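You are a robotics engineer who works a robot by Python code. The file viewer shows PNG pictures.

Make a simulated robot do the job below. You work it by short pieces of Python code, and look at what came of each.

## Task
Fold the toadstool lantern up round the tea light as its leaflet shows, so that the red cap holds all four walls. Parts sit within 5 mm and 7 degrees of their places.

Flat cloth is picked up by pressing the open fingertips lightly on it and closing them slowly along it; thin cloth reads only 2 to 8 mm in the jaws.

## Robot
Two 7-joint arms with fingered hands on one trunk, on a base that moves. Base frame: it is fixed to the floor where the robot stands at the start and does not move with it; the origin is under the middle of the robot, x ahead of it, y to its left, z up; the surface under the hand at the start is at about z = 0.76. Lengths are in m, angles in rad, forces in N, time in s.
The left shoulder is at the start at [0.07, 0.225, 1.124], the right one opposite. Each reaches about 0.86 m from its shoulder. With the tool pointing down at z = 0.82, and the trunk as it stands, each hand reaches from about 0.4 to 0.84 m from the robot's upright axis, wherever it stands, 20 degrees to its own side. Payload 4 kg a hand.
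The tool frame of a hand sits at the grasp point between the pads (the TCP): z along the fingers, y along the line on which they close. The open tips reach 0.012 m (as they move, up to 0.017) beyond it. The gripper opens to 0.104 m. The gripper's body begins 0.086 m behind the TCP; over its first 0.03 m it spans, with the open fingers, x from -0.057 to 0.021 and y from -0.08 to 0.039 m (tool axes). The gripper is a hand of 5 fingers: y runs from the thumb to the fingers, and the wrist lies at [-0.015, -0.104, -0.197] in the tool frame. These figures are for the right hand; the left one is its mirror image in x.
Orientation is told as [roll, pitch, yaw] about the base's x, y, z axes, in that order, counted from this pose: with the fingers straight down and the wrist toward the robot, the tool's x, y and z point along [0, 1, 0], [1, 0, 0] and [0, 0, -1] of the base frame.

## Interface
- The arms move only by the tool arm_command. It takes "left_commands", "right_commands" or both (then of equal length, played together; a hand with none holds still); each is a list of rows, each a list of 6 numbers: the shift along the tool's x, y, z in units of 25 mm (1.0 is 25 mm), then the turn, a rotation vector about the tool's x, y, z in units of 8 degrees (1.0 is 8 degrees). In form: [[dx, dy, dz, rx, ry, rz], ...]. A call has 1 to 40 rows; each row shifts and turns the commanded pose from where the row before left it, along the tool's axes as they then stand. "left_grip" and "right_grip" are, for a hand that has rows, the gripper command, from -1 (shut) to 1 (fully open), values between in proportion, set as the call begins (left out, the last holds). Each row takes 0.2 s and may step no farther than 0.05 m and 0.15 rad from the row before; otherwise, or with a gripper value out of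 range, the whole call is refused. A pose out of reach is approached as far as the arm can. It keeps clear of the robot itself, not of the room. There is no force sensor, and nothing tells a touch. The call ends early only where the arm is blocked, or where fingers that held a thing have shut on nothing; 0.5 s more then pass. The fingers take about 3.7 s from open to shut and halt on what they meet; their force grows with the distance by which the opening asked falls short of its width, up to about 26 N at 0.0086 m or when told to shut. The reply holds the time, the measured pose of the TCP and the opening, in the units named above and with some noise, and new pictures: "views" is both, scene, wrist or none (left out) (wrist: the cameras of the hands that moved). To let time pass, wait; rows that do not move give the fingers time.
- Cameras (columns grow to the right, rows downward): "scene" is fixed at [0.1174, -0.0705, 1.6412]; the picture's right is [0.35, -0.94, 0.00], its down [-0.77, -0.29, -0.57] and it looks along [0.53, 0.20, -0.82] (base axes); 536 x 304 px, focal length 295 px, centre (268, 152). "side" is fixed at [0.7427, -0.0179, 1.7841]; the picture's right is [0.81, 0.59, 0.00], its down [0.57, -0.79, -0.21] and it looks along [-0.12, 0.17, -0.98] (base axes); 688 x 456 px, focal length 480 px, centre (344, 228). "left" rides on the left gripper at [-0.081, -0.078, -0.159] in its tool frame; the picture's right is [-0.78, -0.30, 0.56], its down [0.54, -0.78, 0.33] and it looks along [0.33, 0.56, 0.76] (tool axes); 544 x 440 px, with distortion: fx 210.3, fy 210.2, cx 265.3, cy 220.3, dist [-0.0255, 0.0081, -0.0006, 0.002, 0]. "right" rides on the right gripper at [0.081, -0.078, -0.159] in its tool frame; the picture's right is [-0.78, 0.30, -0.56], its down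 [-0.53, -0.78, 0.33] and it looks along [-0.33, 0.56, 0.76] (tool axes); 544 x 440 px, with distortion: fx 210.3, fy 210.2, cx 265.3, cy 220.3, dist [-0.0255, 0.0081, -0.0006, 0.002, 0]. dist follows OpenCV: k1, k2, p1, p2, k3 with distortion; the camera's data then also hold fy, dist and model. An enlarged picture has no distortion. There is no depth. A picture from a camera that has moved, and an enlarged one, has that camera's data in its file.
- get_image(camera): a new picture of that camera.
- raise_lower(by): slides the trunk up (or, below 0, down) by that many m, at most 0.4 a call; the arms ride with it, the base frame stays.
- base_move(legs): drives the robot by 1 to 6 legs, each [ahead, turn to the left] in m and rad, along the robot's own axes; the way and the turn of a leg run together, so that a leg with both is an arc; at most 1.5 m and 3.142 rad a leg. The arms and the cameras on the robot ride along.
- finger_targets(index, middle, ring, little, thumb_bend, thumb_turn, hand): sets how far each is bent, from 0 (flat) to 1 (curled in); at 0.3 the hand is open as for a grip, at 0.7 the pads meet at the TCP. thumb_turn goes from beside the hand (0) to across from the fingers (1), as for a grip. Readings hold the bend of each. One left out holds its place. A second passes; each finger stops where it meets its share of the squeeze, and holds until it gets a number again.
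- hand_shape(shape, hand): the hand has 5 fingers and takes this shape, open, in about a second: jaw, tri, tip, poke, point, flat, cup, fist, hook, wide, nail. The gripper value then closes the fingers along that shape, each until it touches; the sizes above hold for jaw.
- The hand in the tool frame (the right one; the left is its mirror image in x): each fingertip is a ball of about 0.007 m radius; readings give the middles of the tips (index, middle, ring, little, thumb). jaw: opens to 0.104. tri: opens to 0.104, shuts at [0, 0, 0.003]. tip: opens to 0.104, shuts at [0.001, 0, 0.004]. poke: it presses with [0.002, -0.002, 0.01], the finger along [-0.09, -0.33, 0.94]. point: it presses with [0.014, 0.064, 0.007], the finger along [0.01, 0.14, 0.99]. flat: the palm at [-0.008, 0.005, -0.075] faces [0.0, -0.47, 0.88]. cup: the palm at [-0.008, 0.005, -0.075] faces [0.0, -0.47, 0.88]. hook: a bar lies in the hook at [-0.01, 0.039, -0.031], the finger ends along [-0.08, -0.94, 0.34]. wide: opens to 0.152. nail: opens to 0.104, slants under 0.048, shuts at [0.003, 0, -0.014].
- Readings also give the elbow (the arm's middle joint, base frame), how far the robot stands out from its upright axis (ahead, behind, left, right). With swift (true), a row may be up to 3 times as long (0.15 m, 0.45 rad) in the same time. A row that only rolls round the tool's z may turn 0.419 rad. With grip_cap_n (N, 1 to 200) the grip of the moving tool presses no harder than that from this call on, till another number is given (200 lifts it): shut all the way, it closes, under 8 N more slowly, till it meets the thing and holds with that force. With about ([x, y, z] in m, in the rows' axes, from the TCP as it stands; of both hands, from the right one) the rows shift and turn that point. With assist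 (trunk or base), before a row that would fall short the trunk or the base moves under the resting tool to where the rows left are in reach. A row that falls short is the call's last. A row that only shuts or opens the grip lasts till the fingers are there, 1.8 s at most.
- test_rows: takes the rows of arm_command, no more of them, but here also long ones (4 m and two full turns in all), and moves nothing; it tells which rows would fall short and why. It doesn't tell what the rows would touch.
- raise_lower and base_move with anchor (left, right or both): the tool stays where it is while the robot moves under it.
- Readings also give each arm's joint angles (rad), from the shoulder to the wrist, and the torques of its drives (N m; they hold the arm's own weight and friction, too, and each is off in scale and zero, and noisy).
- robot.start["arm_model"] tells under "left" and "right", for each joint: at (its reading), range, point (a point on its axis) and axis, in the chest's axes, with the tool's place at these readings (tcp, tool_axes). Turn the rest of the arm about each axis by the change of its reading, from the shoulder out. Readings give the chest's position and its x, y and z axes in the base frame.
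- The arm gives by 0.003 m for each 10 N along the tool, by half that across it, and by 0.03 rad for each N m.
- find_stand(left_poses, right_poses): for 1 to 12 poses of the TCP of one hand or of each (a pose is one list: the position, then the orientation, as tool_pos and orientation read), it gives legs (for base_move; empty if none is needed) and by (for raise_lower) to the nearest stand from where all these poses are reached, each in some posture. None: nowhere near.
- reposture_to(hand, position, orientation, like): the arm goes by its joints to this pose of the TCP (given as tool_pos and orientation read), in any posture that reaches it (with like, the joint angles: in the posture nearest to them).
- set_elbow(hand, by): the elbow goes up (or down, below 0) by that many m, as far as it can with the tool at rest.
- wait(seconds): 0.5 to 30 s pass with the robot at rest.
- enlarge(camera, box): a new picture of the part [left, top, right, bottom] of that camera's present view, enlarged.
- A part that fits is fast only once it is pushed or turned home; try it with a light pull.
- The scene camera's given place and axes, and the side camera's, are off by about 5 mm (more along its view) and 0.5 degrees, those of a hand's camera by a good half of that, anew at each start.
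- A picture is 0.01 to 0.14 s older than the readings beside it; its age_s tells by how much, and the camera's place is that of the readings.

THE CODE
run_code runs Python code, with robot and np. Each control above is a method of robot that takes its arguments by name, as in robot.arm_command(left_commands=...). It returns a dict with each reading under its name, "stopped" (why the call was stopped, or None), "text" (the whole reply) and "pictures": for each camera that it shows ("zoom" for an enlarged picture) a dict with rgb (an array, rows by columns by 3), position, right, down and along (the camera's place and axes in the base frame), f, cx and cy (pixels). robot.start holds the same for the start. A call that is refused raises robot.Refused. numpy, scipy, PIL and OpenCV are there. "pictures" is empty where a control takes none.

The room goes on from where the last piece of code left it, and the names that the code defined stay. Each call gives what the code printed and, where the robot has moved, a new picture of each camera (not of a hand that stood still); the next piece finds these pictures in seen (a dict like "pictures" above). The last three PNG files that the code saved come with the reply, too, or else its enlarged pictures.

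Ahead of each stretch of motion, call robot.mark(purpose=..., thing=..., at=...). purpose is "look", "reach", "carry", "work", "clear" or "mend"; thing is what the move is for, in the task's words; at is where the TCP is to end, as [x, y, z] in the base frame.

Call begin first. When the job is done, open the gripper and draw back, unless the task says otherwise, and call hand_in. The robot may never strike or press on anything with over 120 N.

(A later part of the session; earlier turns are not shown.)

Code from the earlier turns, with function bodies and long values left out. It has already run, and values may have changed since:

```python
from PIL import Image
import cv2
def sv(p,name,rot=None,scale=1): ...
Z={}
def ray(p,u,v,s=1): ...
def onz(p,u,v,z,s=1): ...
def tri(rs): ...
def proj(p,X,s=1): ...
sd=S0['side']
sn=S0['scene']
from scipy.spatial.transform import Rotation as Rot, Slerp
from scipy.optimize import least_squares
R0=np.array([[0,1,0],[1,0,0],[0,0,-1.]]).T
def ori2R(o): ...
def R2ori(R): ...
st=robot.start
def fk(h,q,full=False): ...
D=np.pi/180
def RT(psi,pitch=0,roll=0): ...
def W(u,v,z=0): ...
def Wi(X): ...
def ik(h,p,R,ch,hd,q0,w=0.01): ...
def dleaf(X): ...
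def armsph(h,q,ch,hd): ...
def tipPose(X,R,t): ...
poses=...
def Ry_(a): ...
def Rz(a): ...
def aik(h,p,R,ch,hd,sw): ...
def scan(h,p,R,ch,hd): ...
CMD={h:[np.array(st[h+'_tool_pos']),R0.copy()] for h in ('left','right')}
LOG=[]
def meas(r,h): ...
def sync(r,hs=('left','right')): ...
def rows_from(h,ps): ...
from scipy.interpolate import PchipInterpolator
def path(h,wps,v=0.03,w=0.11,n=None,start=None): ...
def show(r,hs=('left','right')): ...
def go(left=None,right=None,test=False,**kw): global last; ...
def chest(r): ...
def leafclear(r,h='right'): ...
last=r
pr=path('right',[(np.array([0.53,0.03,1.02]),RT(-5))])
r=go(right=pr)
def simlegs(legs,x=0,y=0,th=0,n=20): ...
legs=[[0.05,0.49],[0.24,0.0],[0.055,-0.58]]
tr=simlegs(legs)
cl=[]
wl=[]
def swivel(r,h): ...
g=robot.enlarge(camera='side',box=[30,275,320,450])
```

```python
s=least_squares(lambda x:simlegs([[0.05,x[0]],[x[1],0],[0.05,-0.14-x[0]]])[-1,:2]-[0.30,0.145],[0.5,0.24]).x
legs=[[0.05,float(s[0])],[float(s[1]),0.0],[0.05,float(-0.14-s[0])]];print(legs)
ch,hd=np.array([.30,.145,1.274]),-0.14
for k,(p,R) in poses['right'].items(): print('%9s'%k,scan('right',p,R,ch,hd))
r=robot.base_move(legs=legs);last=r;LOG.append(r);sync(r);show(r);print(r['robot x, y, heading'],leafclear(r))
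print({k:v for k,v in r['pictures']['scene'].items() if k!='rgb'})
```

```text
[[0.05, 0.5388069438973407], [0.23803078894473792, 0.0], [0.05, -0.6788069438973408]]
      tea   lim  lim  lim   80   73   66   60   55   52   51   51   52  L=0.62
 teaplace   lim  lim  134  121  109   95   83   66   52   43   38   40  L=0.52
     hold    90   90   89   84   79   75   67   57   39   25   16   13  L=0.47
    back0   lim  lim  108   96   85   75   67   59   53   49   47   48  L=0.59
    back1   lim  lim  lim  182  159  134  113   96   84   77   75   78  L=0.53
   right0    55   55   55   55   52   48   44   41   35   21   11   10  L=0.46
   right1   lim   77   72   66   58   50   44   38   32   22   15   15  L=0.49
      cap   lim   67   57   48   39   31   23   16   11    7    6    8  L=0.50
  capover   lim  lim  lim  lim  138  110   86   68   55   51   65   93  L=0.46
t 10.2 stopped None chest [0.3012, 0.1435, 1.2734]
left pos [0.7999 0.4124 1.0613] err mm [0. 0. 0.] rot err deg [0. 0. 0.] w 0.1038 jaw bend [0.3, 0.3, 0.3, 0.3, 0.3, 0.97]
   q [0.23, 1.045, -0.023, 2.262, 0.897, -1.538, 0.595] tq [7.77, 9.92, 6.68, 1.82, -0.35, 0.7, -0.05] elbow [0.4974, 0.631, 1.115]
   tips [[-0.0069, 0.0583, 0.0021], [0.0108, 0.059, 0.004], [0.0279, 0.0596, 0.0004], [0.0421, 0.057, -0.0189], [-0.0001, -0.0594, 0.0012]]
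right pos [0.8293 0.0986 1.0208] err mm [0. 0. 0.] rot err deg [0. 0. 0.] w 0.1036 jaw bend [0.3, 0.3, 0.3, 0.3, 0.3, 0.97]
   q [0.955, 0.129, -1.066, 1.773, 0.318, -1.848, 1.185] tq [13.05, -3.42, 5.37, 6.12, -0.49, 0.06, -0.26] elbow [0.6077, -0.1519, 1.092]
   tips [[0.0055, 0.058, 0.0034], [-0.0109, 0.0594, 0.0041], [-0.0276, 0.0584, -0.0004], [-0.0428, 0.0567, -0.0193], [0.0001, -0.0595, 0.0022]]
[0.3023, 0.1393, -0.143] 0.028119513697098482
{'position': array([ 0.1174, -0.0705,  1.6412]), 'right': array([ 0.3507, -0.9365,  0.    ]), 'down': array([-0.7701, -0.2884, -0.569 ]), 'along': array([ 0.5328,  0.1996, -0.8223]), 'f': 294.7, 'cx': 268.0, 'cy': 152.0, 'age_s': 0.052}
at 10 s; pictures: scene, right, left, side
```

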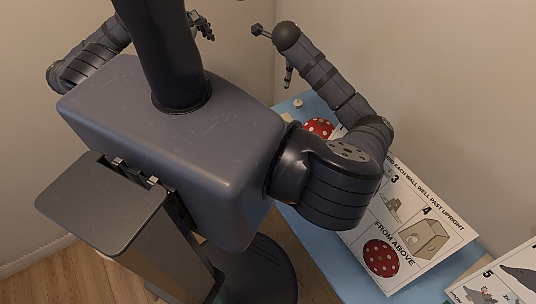

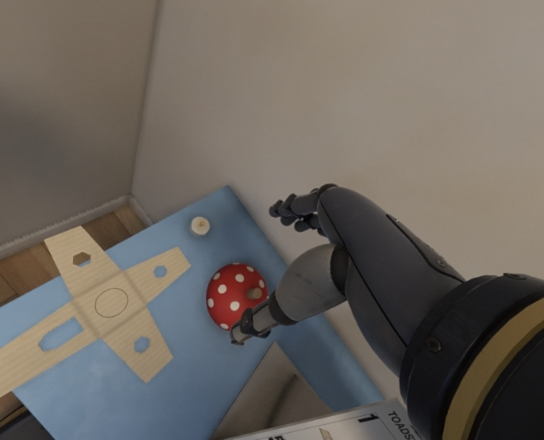

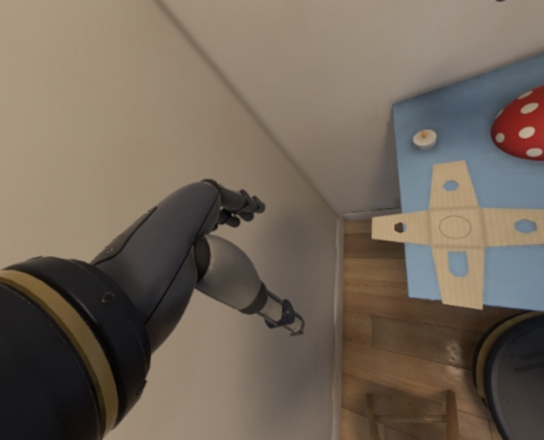

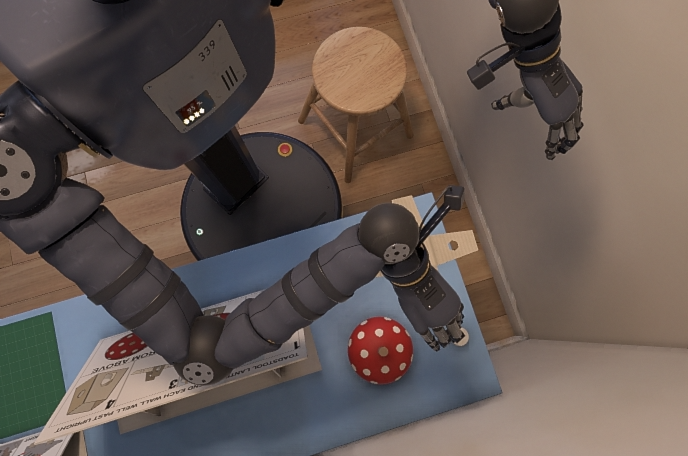

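```python
def zoom(cam,box,name=None,fn=None,s=2):
    p=robot.enlarge(camera=cam,box=[int(b) for b in box])['pictures']['zoom'];p=dict(p);p['cam']=cam;p['moved']=True
    if name: Z[name]=p
    if fn: sv(p,fn,0,s)
    return p
for k,c in dict(sheet='side',cap='side',L='left',R='right',S='scene',R2='right',Lcap='left').items(): Z[k]=dict(Z[k]);Z[k]['cam']=c;Z[k]['moved']=False
zoom('right',[0,205,280,400],'R3');zoom('left',[360,115,544,315],'L3')
from scipy.ndimage import map_coordinates,gaussian_filter1d
CAL={c:np.zeros(6) for c in ('left','right','side','scene')};ODO=np.zeros(3)
def cor(p,cal=None,extra=None):
    c=(cal or CAL)[p['cam']].copy()
    if extra is not None: c=c+extra
    M=np.c_[p['right'],p['down'],p['along']];M2=M@Rot.from_rotvec(c[3:]).as_matrix()
    q=dict(p);q.update(position=p['position']+M@c[:3],right=M2[:,0],down=M2[:,1],along=M2[:,2]);return q
SH=np.array([0.7797,0.2015,0.7645,-40*D,0.0335,0.0225,0.130])
def sheet_edges(s):
    E=[]
    for k in range(4):
        R=Rz(s[3]+k*np.pi/2);f=lambda a,b:s[:3]+R@np.array([a,b,0])
        E+=[(f(.0345,-s[4]),f(s[6],-s[5])),(f(s[6],-s[5]),f(s[6],s[5])),(f(s[6],s[5]),f(.0345,s[4]))]
    return E
def findedges(p,E,rng,chan=lambda im:im[...,0],thr=4,nrm=None,n=9):
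    im=chan(np.asarray(p['rgb'],float));H,Wd=im.shape;o=[]
    for i,(a,b) in enumerate(E):
        out=np.cross(b-a,[0,0,1] if nrm is None else nrm[i]);out/=np.linalg.norm(out)
        for t in np.linspace(.12,.88,n):
            X=a+(b-a)*t;u=proj(p,X);d=proj(p,X+(b-a)*.01)-u;d/=np.linalg.norm(d);nn=np.array([d[1],-d[0]])
            if nn@(proj(p,X+out*.001)-u)<0: nn=-nn
            if not(rng+2<u[0]<Wd-rng-2 and rng+2<u[1]<H-rng-2): continue
            ss=np.arange(-rng,rng+.01,.25);pr=map_coordinates(im,[u[1]+nn[1]*ss-.5,u[0]+nn[0]*ss-.5],order=1)
            g=-gaussian_filter1d(pr,2.5,order=1)*4;j=np.argmax(g)
            if g[j]>thr and 1<j<len(ss)-2: o.append((i,*(u+nn*ss[j])))
    return np.array(o)
def edgeres(p,E,o):
    A=proj(p,np.array([e[0] for e in E]))[o[:,0].astype(int)];B=proj(p,np.array([e[1] for e in E]))[o[:,0].astype(int)]
    d=B-A;d/=np.linalg.norm(d,axis=1)[:,None];x=o[:,1:]-A;return x[:,0]*d[:,1]-x[:,1]*d[:,0]
OBS={}
def track(k,rngs=(9,4,3)):
    ex=np.zeros(6);E=sheet_edges(SH)
    for rng in rngs:
        o=findedges(cor(Z[k],extra=ex),E,rng)
        ex=least_squares(lambda e:np.r_[edgeres(cor(Z[k],extra=e),E,o),e[:3]/.01,e[3:]/.02],ex,loss='cauchy',f_scale=1.0,x_scale=.01).x
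    rs=edgeres(cor(Z[k],extra=ex),E,o);OBS[k]=o[np.abs(rs)<1.5];print(k,len(o),len(OBS[k]),'rms',np.std(rs[np.abs(rs)<1.5]).round(2))
def BA(keys,odo=0.003):
    global SH,ODO,EX
    cams=list(CAL)
    def un(x): return x[:7],{c:x[7+6*i:13+6*i] for i,c in enumerate(cams)},x[31:34],x[34:].reshape(-1,6)
    def f(x):
        s,cal,od,ex=un(x);rs=[]
        for k,e in zip(keys,ex):
            p=Z[k];hand=p['cam'] in('left','right');s2=s.copy()
            if not(hand and p['moved']): s2[[0,1,3]]+=od
            rs+=[edgeres(cor(p,cal,e),sheet_edges(s2),OBS[k])/0.8,e[:3]/(.0005 if hand else 1e-5),e[3:]/(.001 if hand else 1e-5)]
        for c in cams: m=.55 if c in('left','right') else 1; rs+=[cal[c][:3]/(.004*m),cal[c][3:]/(.006*m)]
        return np.concatenate(rs+[od/odo])
    x0=np.r_[SH,np.concatenate([CAL[c] for c in cams]),ODO,np.zeros(6*len(keys))]
    s=least_squares(f,x0,x_scale=.001);SH,cal,ODO,EX=un(s.x);CAL.update(cal);sd_=np.sqrt(np.diag(np.linalg.inv(s.jac.T@s.jac)))
    print('sheet',SH,SH[3]/D,'+-',sd_[:7],'odo',ODO,'cost',s.cost)
    for c in cams: print(c,CAL[c])
def overlay(p,segs,fn,s=2,pts=(),col=(0,255,0)):
    im=cv2.resize(np.asarray(p['rgb']).astype(np.uint8),None,fx=s,fy=s,interpolation=cv2.INTER_CUBIC)
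    for a,b in segs: cv2.line(im,tuple(int(16*(v-.5)) for v in proj(p,a,s)),tuple(int(16*(v-.5)) for v in proj(p,b,s)),col,1,cv2.LINE_AA,4)
    for a in pts: cv2.circle(im,tuple(int(16*(v-.5)) for v in proj(p,a,s)),40,(255,0,255),1,cv2.LINE_AA,4)
    Image.fromarray(im).save(fn)
keys=['sheet','L','R','S','R2','R3','L3']
for it in range(2):
    for k in keys: track(k)
    BA(keys)
overlay(cor(Z['R3']),sheet_edges(SH),'a.png');overlay(cor(Z['L3']),sheet_edges(SH),'b.png')
```

```text
sheet 108 108 rms 0.3
L 108 108 rms 0.23
R 94 94 rms 0.26
S 108 108 rms 0.19
R2 108 108 rms 0.16
R3 97 97 rms 0.29
L3 93 93 rms 0.28
sheet [ 0.7844  0.2038  0.7629 -0.7083  0.0335  0.0228  0.1296] -40.58520434447471 +- [0.0015 0.0015 0.0024 0.002  0.0001 0.0001 0.0004] odo [ 0.     -0.0014  0.0003] cost 18.315860916801192
left [ 0.0007  0.0005 -0.003   0.0007 -0.0029  0.0003]
right [-0.0015 -0.002   0.0019  0.0016 -0.0012  0.0023]
side [-0.0001  0.0001 -0.0003 -0.0023  0.005   0.005 ]
scene [0.0018 0.0004 0.0005 0.0014 0.0006 0.0045]
sheet 108 108 rms 0.13
L 108 108 rms 0.1
R 94 94 rms 0.1
S 108 108 rms 0.15
R2 108 108 rms 0.13
R3 97 97 rms 0.12
L3 93 93 rms 0.17
sheet [ 0.7843  0.2038  0.7629 -0.7083  0.0335  0.0228  0.1296] -40.584641794590475 +- [0.0015 0.0015 0.0024 0.002  0.0001 0.0001 0.0004] odo [ 0.0001 -0.0015  0.0003] cost 17.55667301579405
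left [ 0.0007  0.0005 -0.003   0.0007 -0.0029  0.0003]
right [-0.0015 -0.002   0.002   0.0014 -0.0013  0.0024]
side [ 0.      0.0002 -0.0003 -0.0022  0.0048  0.0051]
scene [0.0017 0.0002 0.0005 0.0012 0.0007 0.0043]
at 10 s; pictures: a.png, b.png
```

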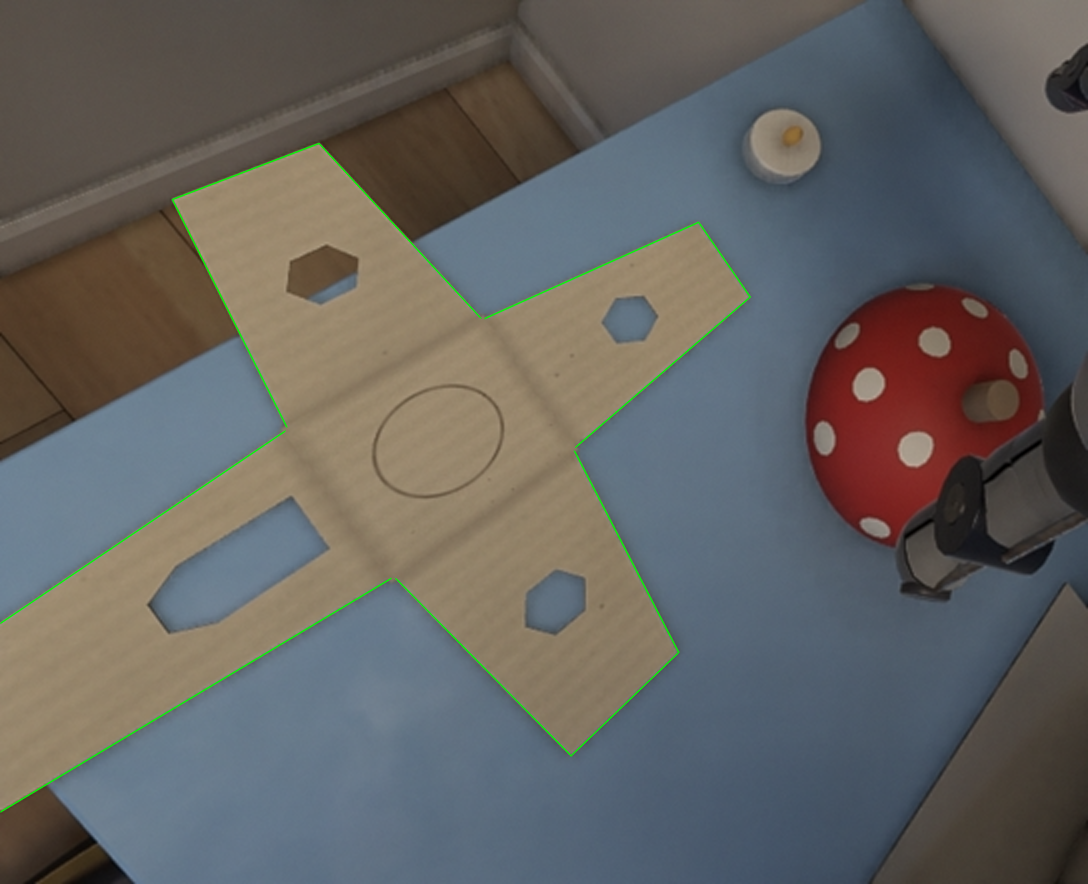

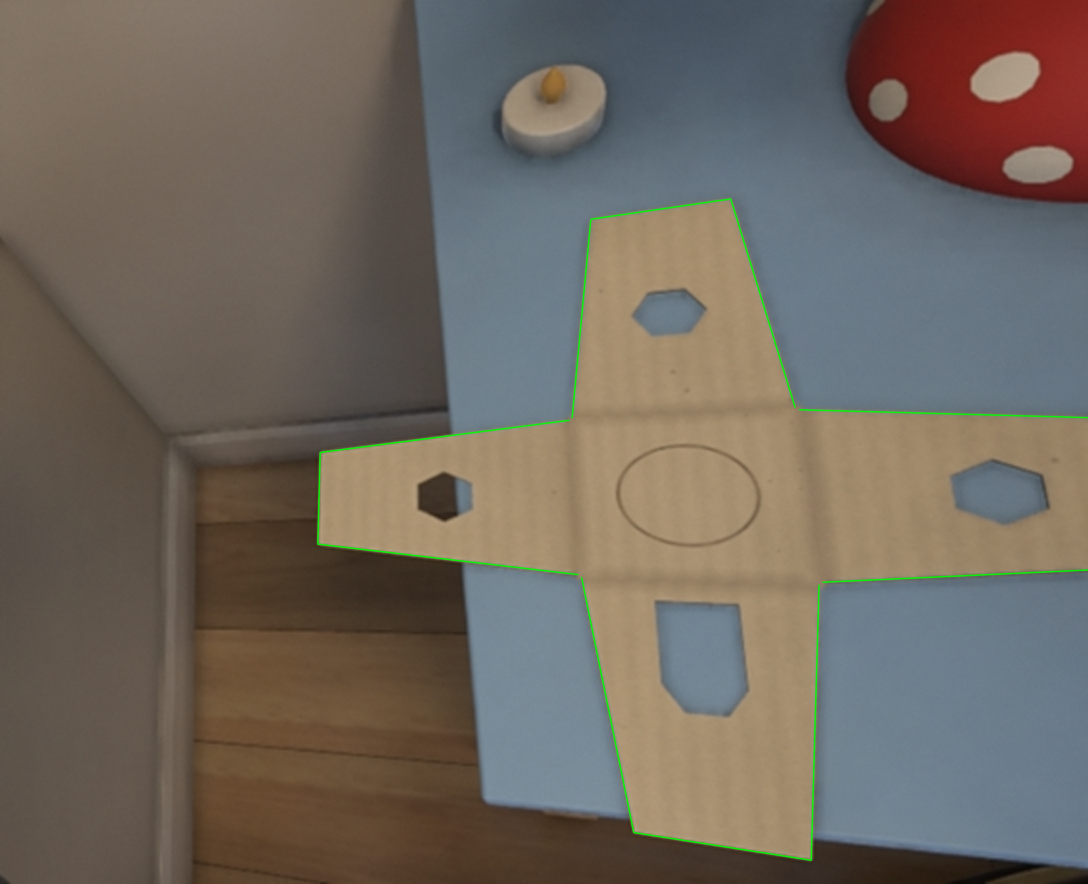

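```python
BA(keys,odo=0.0005)
def cz(k): return cor(Z[k],extra=EX[keys.index(k)] if k in keys else None)
C=SH[:3].copy();A0=SH[3]
fl,e=tri([ray(cz('cap'),872,251,1.5),ray(cz('L'),471,106,2),ray(cz('S'),676,101,2),ray(cz('R'),864,321,2)]);print('flame',fl,e)
def circ(c,r,n=40): 
    a=np.linspace(0,2*np.pi,n+1);X=np.array(c)+r*np.c_[np.cos(a),np.sin(a),0*a];return list(zip(X[:-1],X[1:]))
tt,e=tri([ray(cz('cap'),855,249,1.5),ray(cz('L'),489,153,2),ray(cz('R3'),785,142,2),ray(cz('L3'),554,102,2)]);print('teatop',tt,e)
kn,e=tri([ray(cz('cap'),335,353,1.5),ray(cz('R'),987,568,2),ray(cz('Lcap'),425,95,1.8),ray(cz('R2'),942,443,2)]);print('knob',kn,e)
for n,uv in dict(a=(575,36),b=(0,204),c=(803,683),door1=(452,251),door2=(503,238),door3=(442,158),w1=(304,374),w2=(356,390)).items(): print(n,Wi(onz(cz('sheet'),*uv,C[2]-.001,1.5)))
p=zoom('right',[175,205,225,245],'Rtea');overlay(cor(p,extra=EX[5]),circ(tt,.019)+circ([tt[0],tt[1],C[2]-.0012],.019),'a.png')
overlay(cor(Z['Lcap'],extra=EX[1]),circ(kn,.0095)+circ(kn-[0,0,.024],.0095)+circ([kn[0],kn[1],C[2]-.001],.068),'b.png')
TEA=np.array([tt[0],tt[1],C[2]+0.0125])
pr=path('right',[(TEA+[0,0,0.09],RT(-15)),(TEA,RT(-15))]);go(right=pr,test=True)
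ch,hd=chest(last);print(scan('right',TEA,RT(-15),ch,hd))
```

```text
sheet [ 0.7849  0.2035  0.7623 -0.7068  0.0336  0.0229  0.1298] -40.49661227502177 +- [0.0015 0.0015 0.0018 0.0016 0.0001 0.0001 0.0003] odo [ 0.0001 -0.0003  0.    ] cost 18.552993507457877
left [ 0.0007  0.0004 -0.0028 -0.     -0.0035 -0.0008]
right [-0.0014 -0.0024  0.0023  0.0022 -0.0017  0.0013]
side [ 0.0005  0.0001 -0.0007 -0.0022  0.0051  0.0038]
scene [0.0018 0.     0.0003 0.0014 0.0002 0.0033]
flame [0.9481 0.1083 0.8017] [np.float64(0.2), np.float64(0.5), np.float64(0.7), np.float64(0.1)]
teatop [0.9488 0.1088 0.7763] [np.float64(0.3), np.float64(0.9), np.float64(0.9), np.float64(0.4)]
knob [ 0.8332 -0.0075  0.8396] [np.float64(0.3), np.float64(0.2), np.float64(0.6), np.float64(0.6)]
a [-0.1254  0.0682 -0.001 ]
b [-0.1118 -0.2022 -0.001 ]
c [ 0.1742  0.0838 -0.001 ]
door1 [-0.0432 -0.0122 -0.001 ]
door2 [-0.0434  0.0114 -0.001 ]
door3 [-0.0851 -0.0053 -0.001 ]
w1 [-0.0057 -0.0899 -0.001 ]
w2 [ 0.0066 -0.0696 -0.001 ]
13 rows: every row is in reach
right fingertips at the last pose, as now bent (base frame): [[1.006, 0.099, 0.771], [1.003, 0.083, 0.77], [0.998, 0.066, 0.774], [0.992, 0.052, 0.793], [0.891, 0.124, 0.772]]
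  lim  lim  lim   74   67   60   54   50   47   45   45   47  L=0.62
at 10 s; pictures: scene, side, a.png, b.png
```

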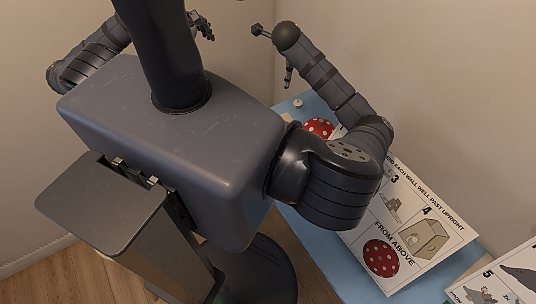

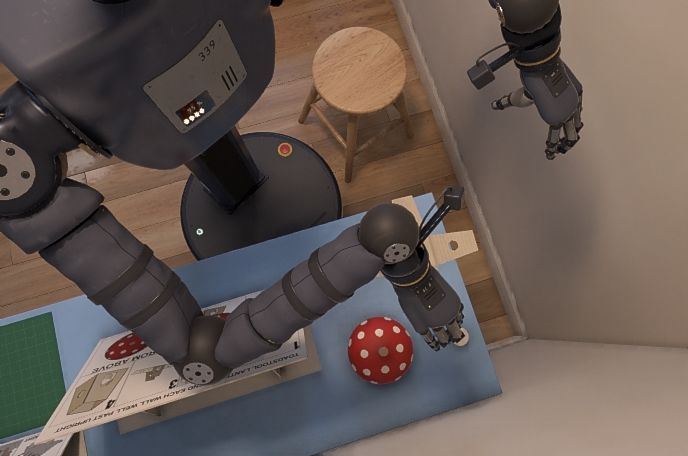

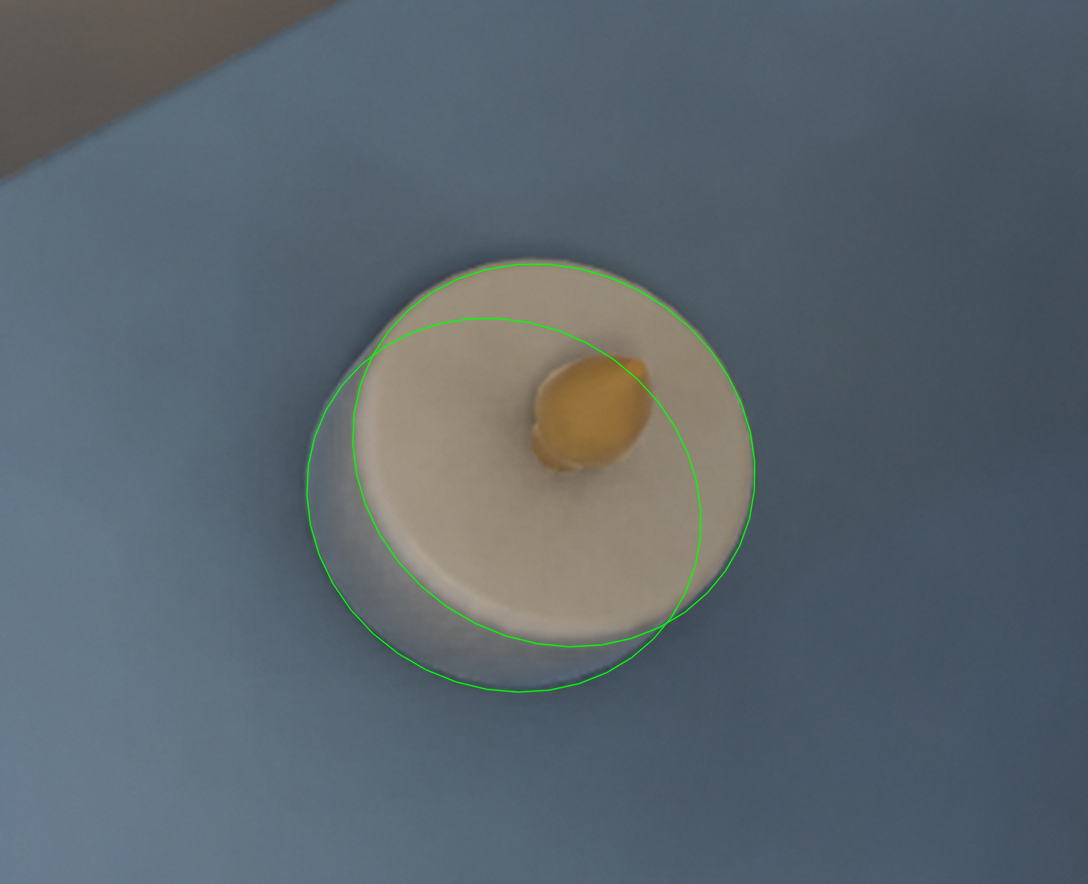

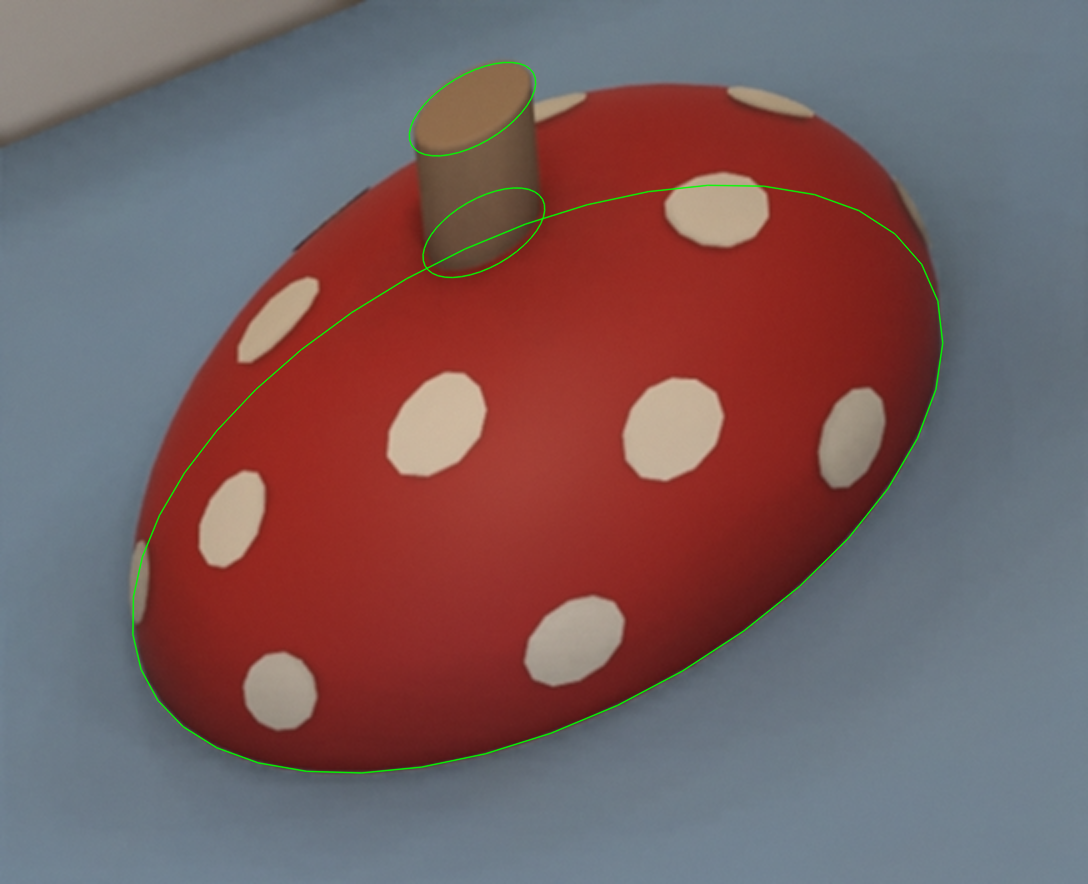

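```python
TEA=np.array([0.9486,0.1087,0.7795])
robot.mark(purpose='reach',thing='tea light',at=TEA.tolist())
r=robot.hand_shape(shape='tri',hand='right');show(r,['right'])
pr=path('right',[(TEA+[-0.015,0,0.11],RT(-15)),(TEA+[0,0,0.04],RT(-15))])
r=go(right=pr,right_grip=0.2);print(leafclear(r),swivel(r,'right'))
def tips(r,h):
    p,R=meas(r,h);return p+np.array(r[h+'_fingertips'])@R.T
def sph(p,X,rad=.007):
    n=X-p['position'];n/=np.linalg.norm(n);a=np.cross(n,[0,0,1]);a/=np.linalg.norm(a);b=np.cross(n,a);t=np.linspace(0,2*np.pi,25)
    Y=X+rad*(np.outer(np.cos(t),a)+np.outer(np.sin(t),b));return list(zip(Y[:-1],Y[1:]))
def tipsegs(p,r,h): return sum([sph(p,X) for X in tips(r,h)],[])
p=cor(zoom('right',[180,190,330,340]));overlay(p,circ(tt,.019)+tipsegs(p,r,'right'),'a.png')
p=cor(zoom('left',[380,70,480,160]));overlay(p,circ(tt,.019)+tipsegs(p,r,'right'),'b.png')
```

```text
t 11.1 stopped None chest [0.3011, 0.143, 1.2734]
right pos [0.8292 0.0986 1.0209] err mm [-0.1  0.   0.1] rot err deg [ 0.11 -0.03  0.11] w 0.1023 tri bend [0.31, 0.3, 0.92, 0.92, 0.3, 0.97]
   q [0.955, 0.129, -1.066, 1.773, 0.318, -1.848, 1.185] tq [13.35, -2.97, 5.34, 6.19, -0.43, 0.13, -0.3] elbow [0.6077, -0.1519, 1.092]
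   tips [[0.0083, 0.0581, 0.0029], [-0.0089, 0.0593, 0.0038], [-0.0247, -0.0081, -0.0497], [-0.0366, -0.0082, -0.0565], [0.0001, -0.0595, 0.0022]]
t 13.8 stopped None chest [0.3012, 0.1431, 1.2738]
right pos [0.9476 0.1099 0.8182] err mm [-1.   1.2 -1.3] rot err deg [0.13 0.03 0.1 ] w 0.0625 tri bend [0.46, 0.46, 0.95, 0.96, 0.46, 0.99]
   q [1.021, -0.091, -1.463, 0.808, 0.414, -1.056, 1.314] tq [14.83, -3.67, 4.22, 5.14, -0.47, 0.08, -0.3] elbow [0.623, -0.0788, 1.1069]
   tips [[0.0088, 0.0383, 0.0033], [-0.0084, 0.0388, 0.0045], [-0.0249, -0.0064, -0.0554], [-0.0359, -0.0078, -0.0619], [-0.0004, -0.0384, 0.0031]]
0.04088656689390879 77
at 14 s; pictures: scene, right, side, a.png, b.png
```

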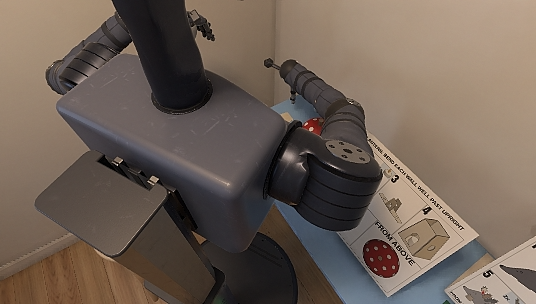

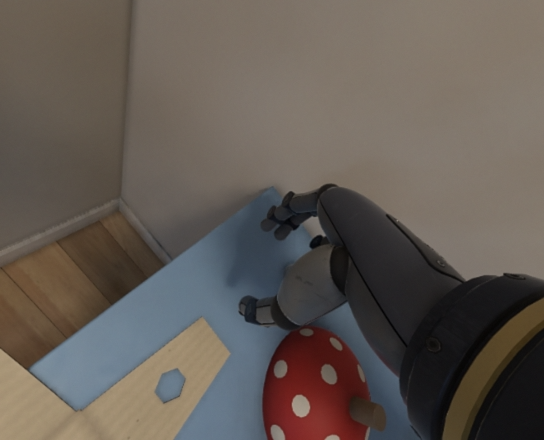

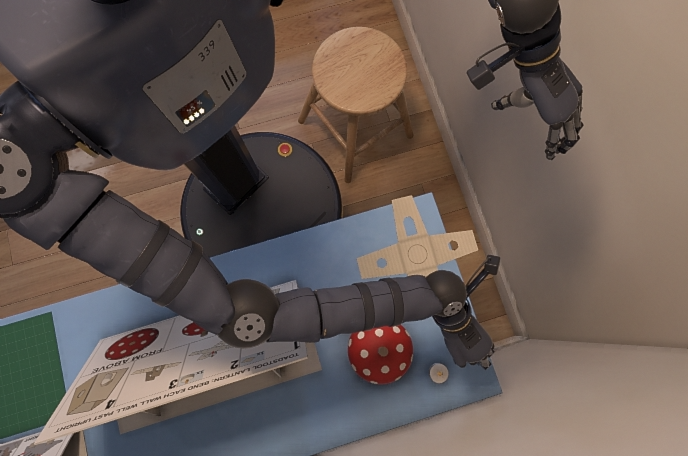

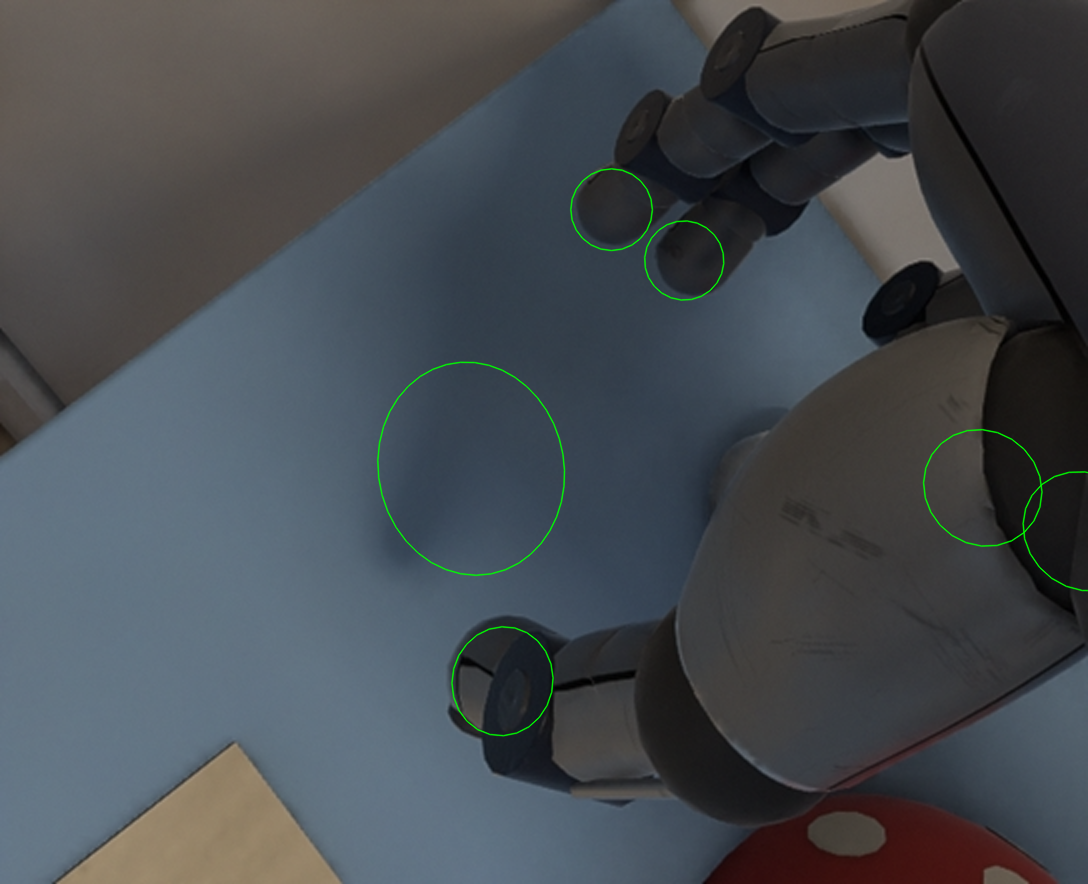

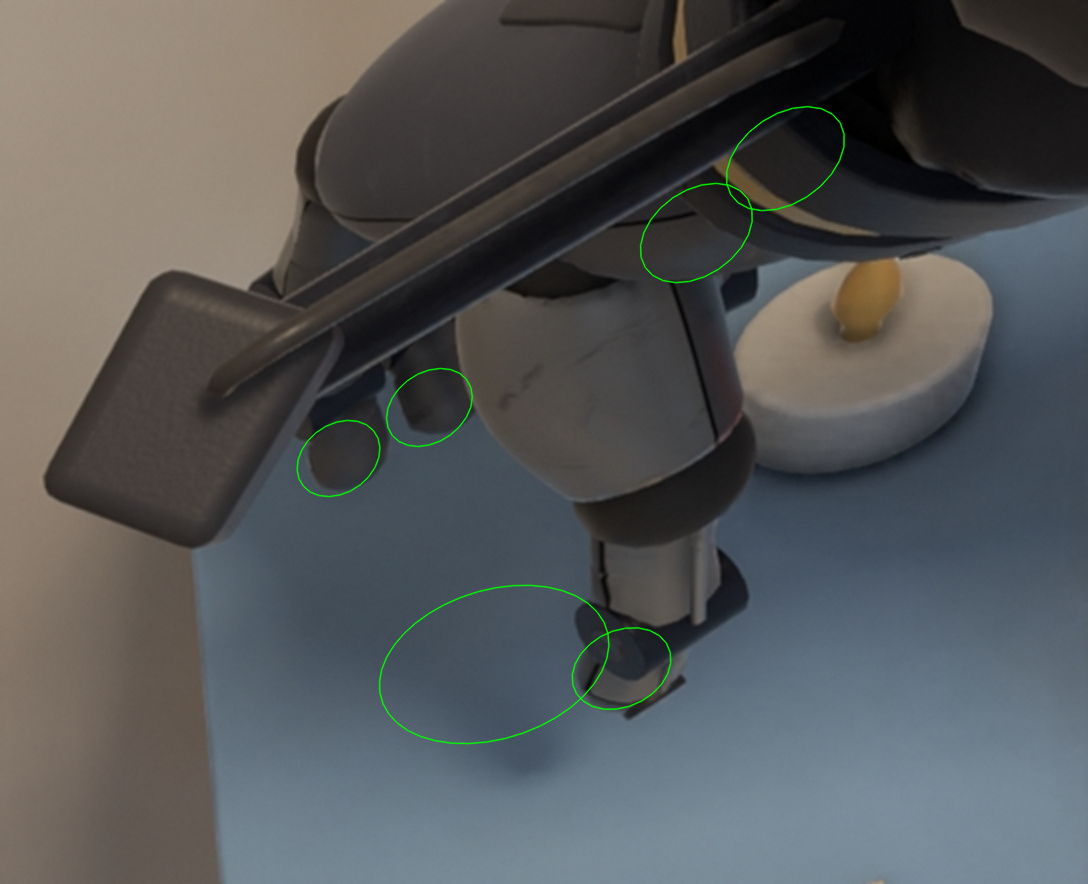

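```python
p1=zoom('side',[345,310,465,400],'s2');overlay(cor(p1),circ(kn,.009),'a.png',1.5)
p2=zoom('left',[425,80,485,130],'l2','b.png')
p3=zoom('side',[340,185,500,325]);overlay(cor(p3),sheet_edges(SH),'c.png',1.5)
print(r['text'])
```

```text
time: 13.8
left_tool_pos: [0.7999, 0.4123, 1.0615]
left_orientation: [-0.001, 0.0, -0.139]
left_grip_width: 0.1038
left_shape: jaw
left_bend: [0.3, 0.3, 0.3, 0.3, 0.3, 0.97]
left_fingertips: [[-0.0069, 0.0583, 0.0021], [0.0108, 0.059, 0.004], [0.0279, 0.0596, 0.0004], [0.0421, 0.057, -0.0189], [-0.0001, -0.0594, 0.0012]]
left_joint angles: [0.229, 1.044, -0.023, 2.262, 0.897, -1.536, 0.593]
left_joint torques: [7.96, 9.07, 6.07, 1.98, -0.43, 0.56, -0.01]
left_elbow: [0.4974, 0.631, 1.115]
right_tool_pos: [0.9476, 0.1099, 0.8182]
right_orientation: [0.002, 0.001, -0.26]
right_grip_width: 0.0625
right_shape: tri
right_bend: [0.46, 0.46, 0.95, 0.96, 0.46, 0.99]
right_fingertips: [[0.0088, 0.0383, 0.0033], [-0.0084, 0.0388, 0.0045], [-0.0249, -0.0064, -0.0554], [-0.0359, -0.0078, -0.0619], [-0.0004, -0.0384, 0.0031]]
right_joint angles: [1.021, -0.091, -1.463, 0.808, 0.414, -1.056, 1.314]
right_joint torques: [14.83, -3.67, 4.22, 5.14, -0.47, 0.08, -0.3]
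right_elbow: [0.623, -0.0788, 1.1069]
right joints allow a turn about the tool's z of: [0.349, -0.873]
trunk travel left (down, up): [-0.769, 0.171]
robot x, y, heading: [0.3023, 0.1393, -0.141]
stands out: [0.714, 0.27, 0.591, 0.308]
chest position: [0.3012, 0.1431, 1.2738]
chest axes: [[0.9904, -0.1382, -0.0001], [0.1382, 0.9904, -0.0002], [0.0001, 0.0002, 1.0]]
at 14 s; pictures: a.png, b.png, c.png
```

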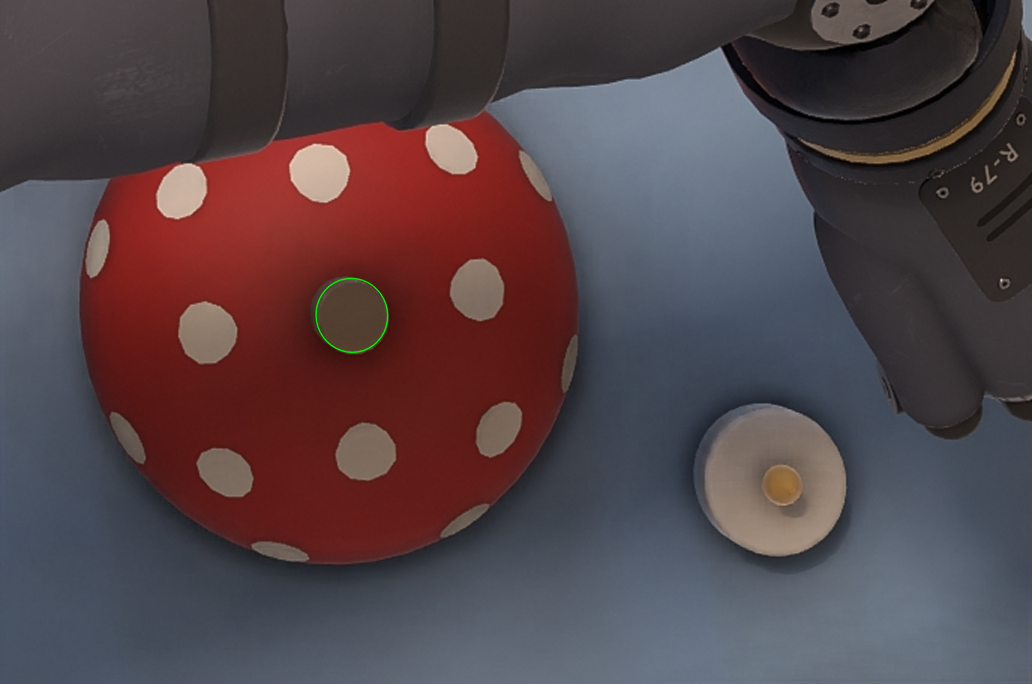

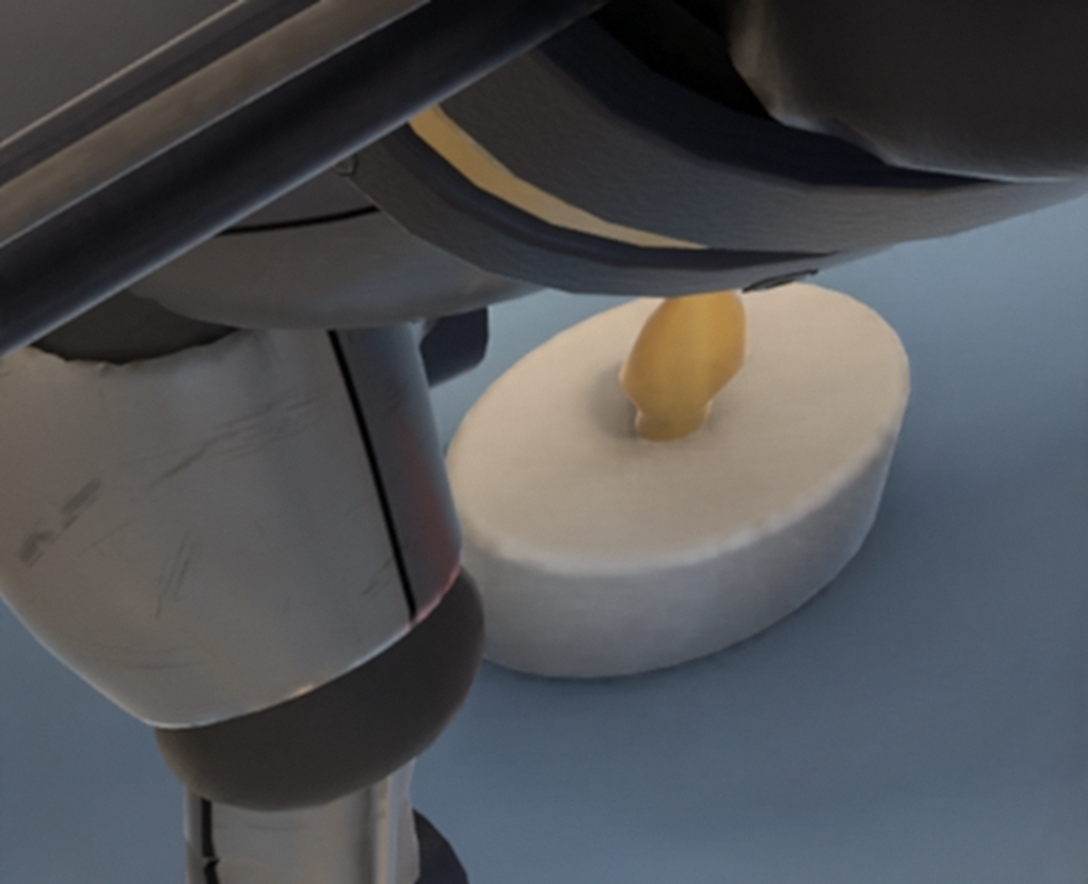

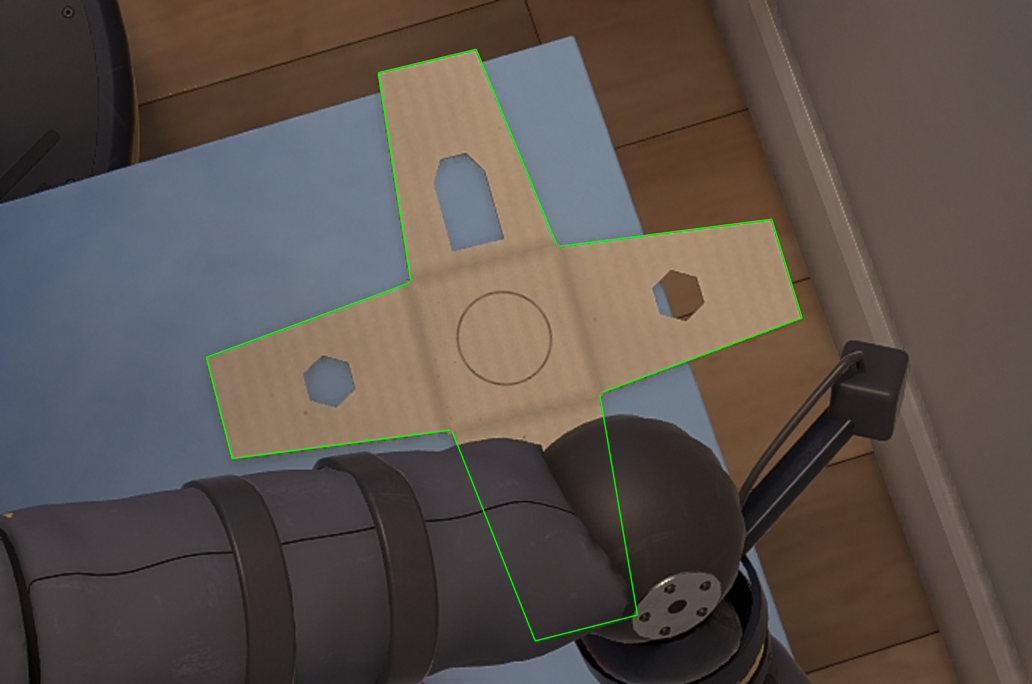

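```python
t2=onz(cor(p1),776,481,tt[2],1.5);print(t2,onz(cor(p2),672,422,tt[2],2),onz(cz('cap'),855,249,tt[2],1.5),np.linalg.norm((t2-kn)[:2]))
tFL=onz(cor(dict(sd,cam='side')),501,393,.761);tF=onz(cor(dict(sd,cam='side')),320,453,.761)
nb=np.cross(tFL-tF,[0,0,1]);nb/=np.linalg.norm(nb);print('to far edge',(tFL-t2)@nb)
sdc=cor(dict(sd,cam='side'));snc=cor(dict(sn,cam='scene'))
LTL=tri([ray(sdc,307,360),ray(snc,347,112)])[0];LTR=tri([ray(sdc,38,442),ray(snc,478,235)])[0];LBL=tri([ray(sdc,296,281),ray(snc,297,182)])[0];print(LTL,LTR,LBL)
TEA=np.array([t2[0],t2[1],0.7745])
for psi in (-15,-25,-35,-45):
    R=RT(psi);th=TEA+R@[0,-.0384,0]
    print(psi,scan('right',TEA,R,ch,hd),'thumb-cap',np.linalg.norm((th-kn)[:2])-.068-.01)
```

```text
[0.9551 0.0238 0.7763] [0.9555 0.0229 0.7763] [0.949  0.1089 0.7763] 0.12579514247307289
to far edge 0.0756404397430638
[ 0.7275 -0.0855  1.0214] [ 0.4737 -0.4161  1.0217] [0.6069 0.0054 0.7631]
-15    43   34   25   15    7    0   -6  -11  -15  -17  -17  -13  L=0.61 thumb-cap 0.016250153387866804
-25   lim   46   37   28   20   13    8    3    0    0    0    1  L=0.61 thumb-cap 0.021170556433622513
-35   lim   57   50   43   36   31   26   23   21   20   20   22  L=0.62 thumb-cap 0.026944282373900945
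-45   lim  lim   65   62   58   55   52   50   48   47   47   48  L=0.64 thumb-cap 0.03327799697580255
at 14 s; pictures: none, as the robot has not moved
```

```python
TEA=np.array([0.9550,0.0234,0.7748])
CMD['right'][0]=meas(last,'right')[0]
robot.mark(purpose='reach',thing='tea light',at=TEA.tolist())
pr=path('right',[(TEA+[-0.002,0.02,0.05],RT(-33)),(TEA+[0,0,0.03],RT(-36)),(TEA,RT(-36))],v=0.016,w=0.08)
go(right=pr,test=True)
r=go(right=pr);print(leafclear(r),swivel(r,'right'))
p=cor(zoom('right',[190,190,330,340]));overlay(p,circ(t2,.019)+tipsegs(p,r,'right'),'a.png')
```

```text
11 rows: every row is in reach
right fingertips at the last pose, as now bent (base frame): [[0.992, 0.007, 0.771], [0.982, -0.008, 0.771], [0.935, 0.006, 0.83], [0.928, -0.002, 0.837], [0.924, 0.045, 0.772]]
t 16.6 stopped None chest [0.2996, 0.1427, 1.2734]
right pos [0.9561 0.0247 0.7744] err mm [ 1.1  1.3 -0.4] rot err deg [0.29 0.21 0.02] w 0.0625 tri bend [0.46, 0.46, 0.95, 0.96, 0.46, 0.99]
   q [0.997, -0.11, -1.47, 0.564, 0.408, -1.054, 1.545] tq [15.75, -3.17, 2.78, 4.8, -0.41, -0.21, -0.22] elbow [0.6164, -0.0729, 1.0984]
   tips [[0.0088, 0.0383, 0.0033], [-0.0084, 0.0388, 0.0045], [-0.0249, -0.0064, -0.0554], [-0.0359, -0.0078, -0.0619], [-0.0004, -0.0384, 0.0031]]
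0.02878423180363028 78
at 17 s; pictures: scene, right, side, a.png
```

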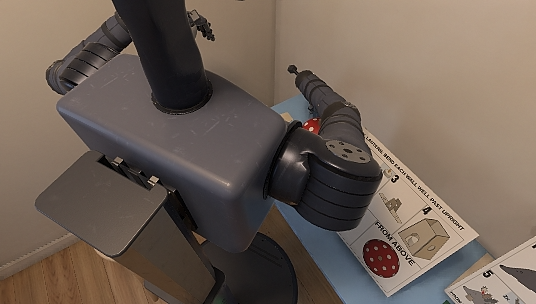

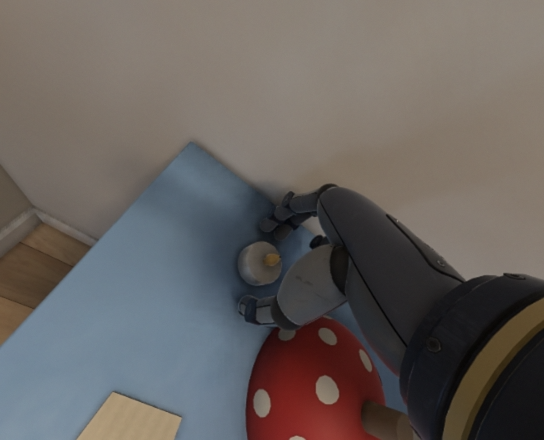

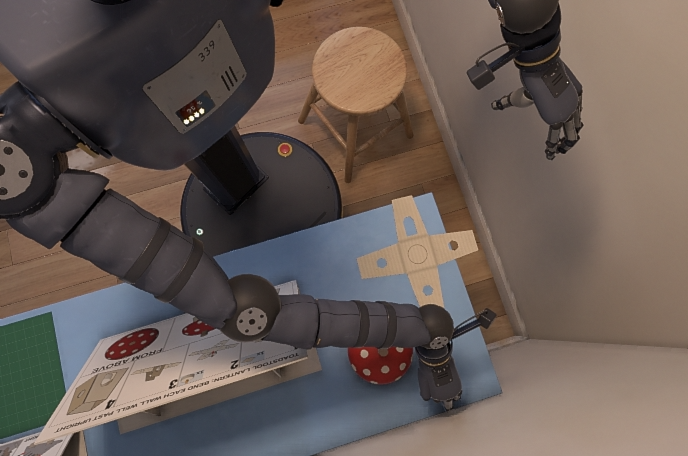

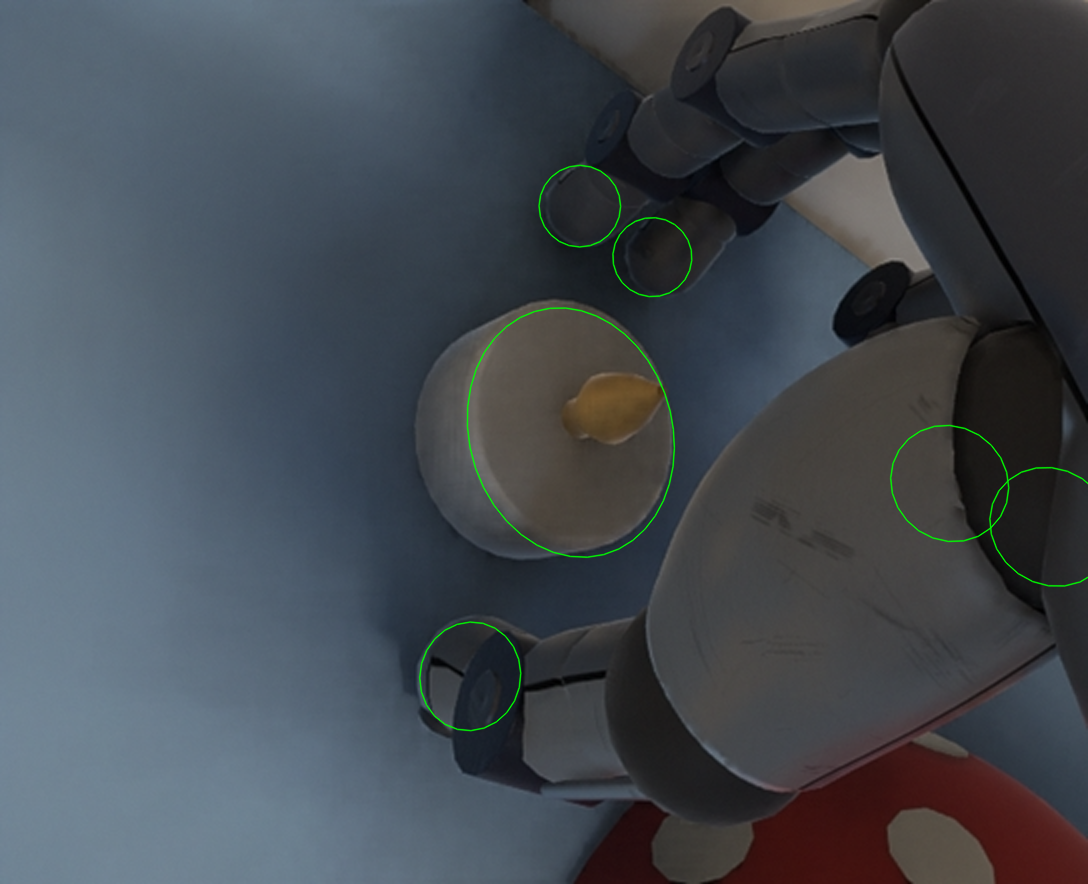

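```python
def hold(h,n=1): return [tuple(CMD[h])]*n
r=go(right=hold('right'),right_grip=-1,grip_cap_n=8)
p=cor(zoom('right',[190,190,330,340]));overlay(p,circ(t2,.019)+tipsegs(p,r,'right'),'a.png')
for psi,pit in ((0,0),(15,0),(30,0)): print(psi,scan('right',W(0,0,.014),RT(psi,pit),ch,hd))
```

```text
t 18.7 stopped None chest [0.2996, 0.1428, 1.2734]
right pos [0.9561 0.0244 0.7745] err mm [ 1.1  1.  -0.3] rot err deg [0.29 0.21 0.02] w 0.0306 tri bend [0.6, 0.6, 0.98, 0.99, 0.56, 1.0]
   q [0.997, -0.108, -1.47, 0.564, 0.408, -1.056, 1.545] tq [15.63, -3.88, 2.92, 4.67, -0.41, -0.14, -0.28] elbow [0.6164, -0.0729, 1.0984]
   tips [[0.0103, 0.0202, 0.0045], [-0.0085, 0.02, 0.0026], [-0.0253, -0.0066, -0.0597], [-0.0363, -0.0075, -0.0649], [0.0002, -0.026, 0.003]]
0   lim  lim  148  136  121  108   94   77   64   55   52   53  L=0.53
15   lim  lim  131  118  106   94   82   68   54   45   40   42  L=0.52
30   lim  121  112  100   88   78   68   58   47   38   33   36  L=0.52
at 19 s; pictures: scene, right, side, a.png
```

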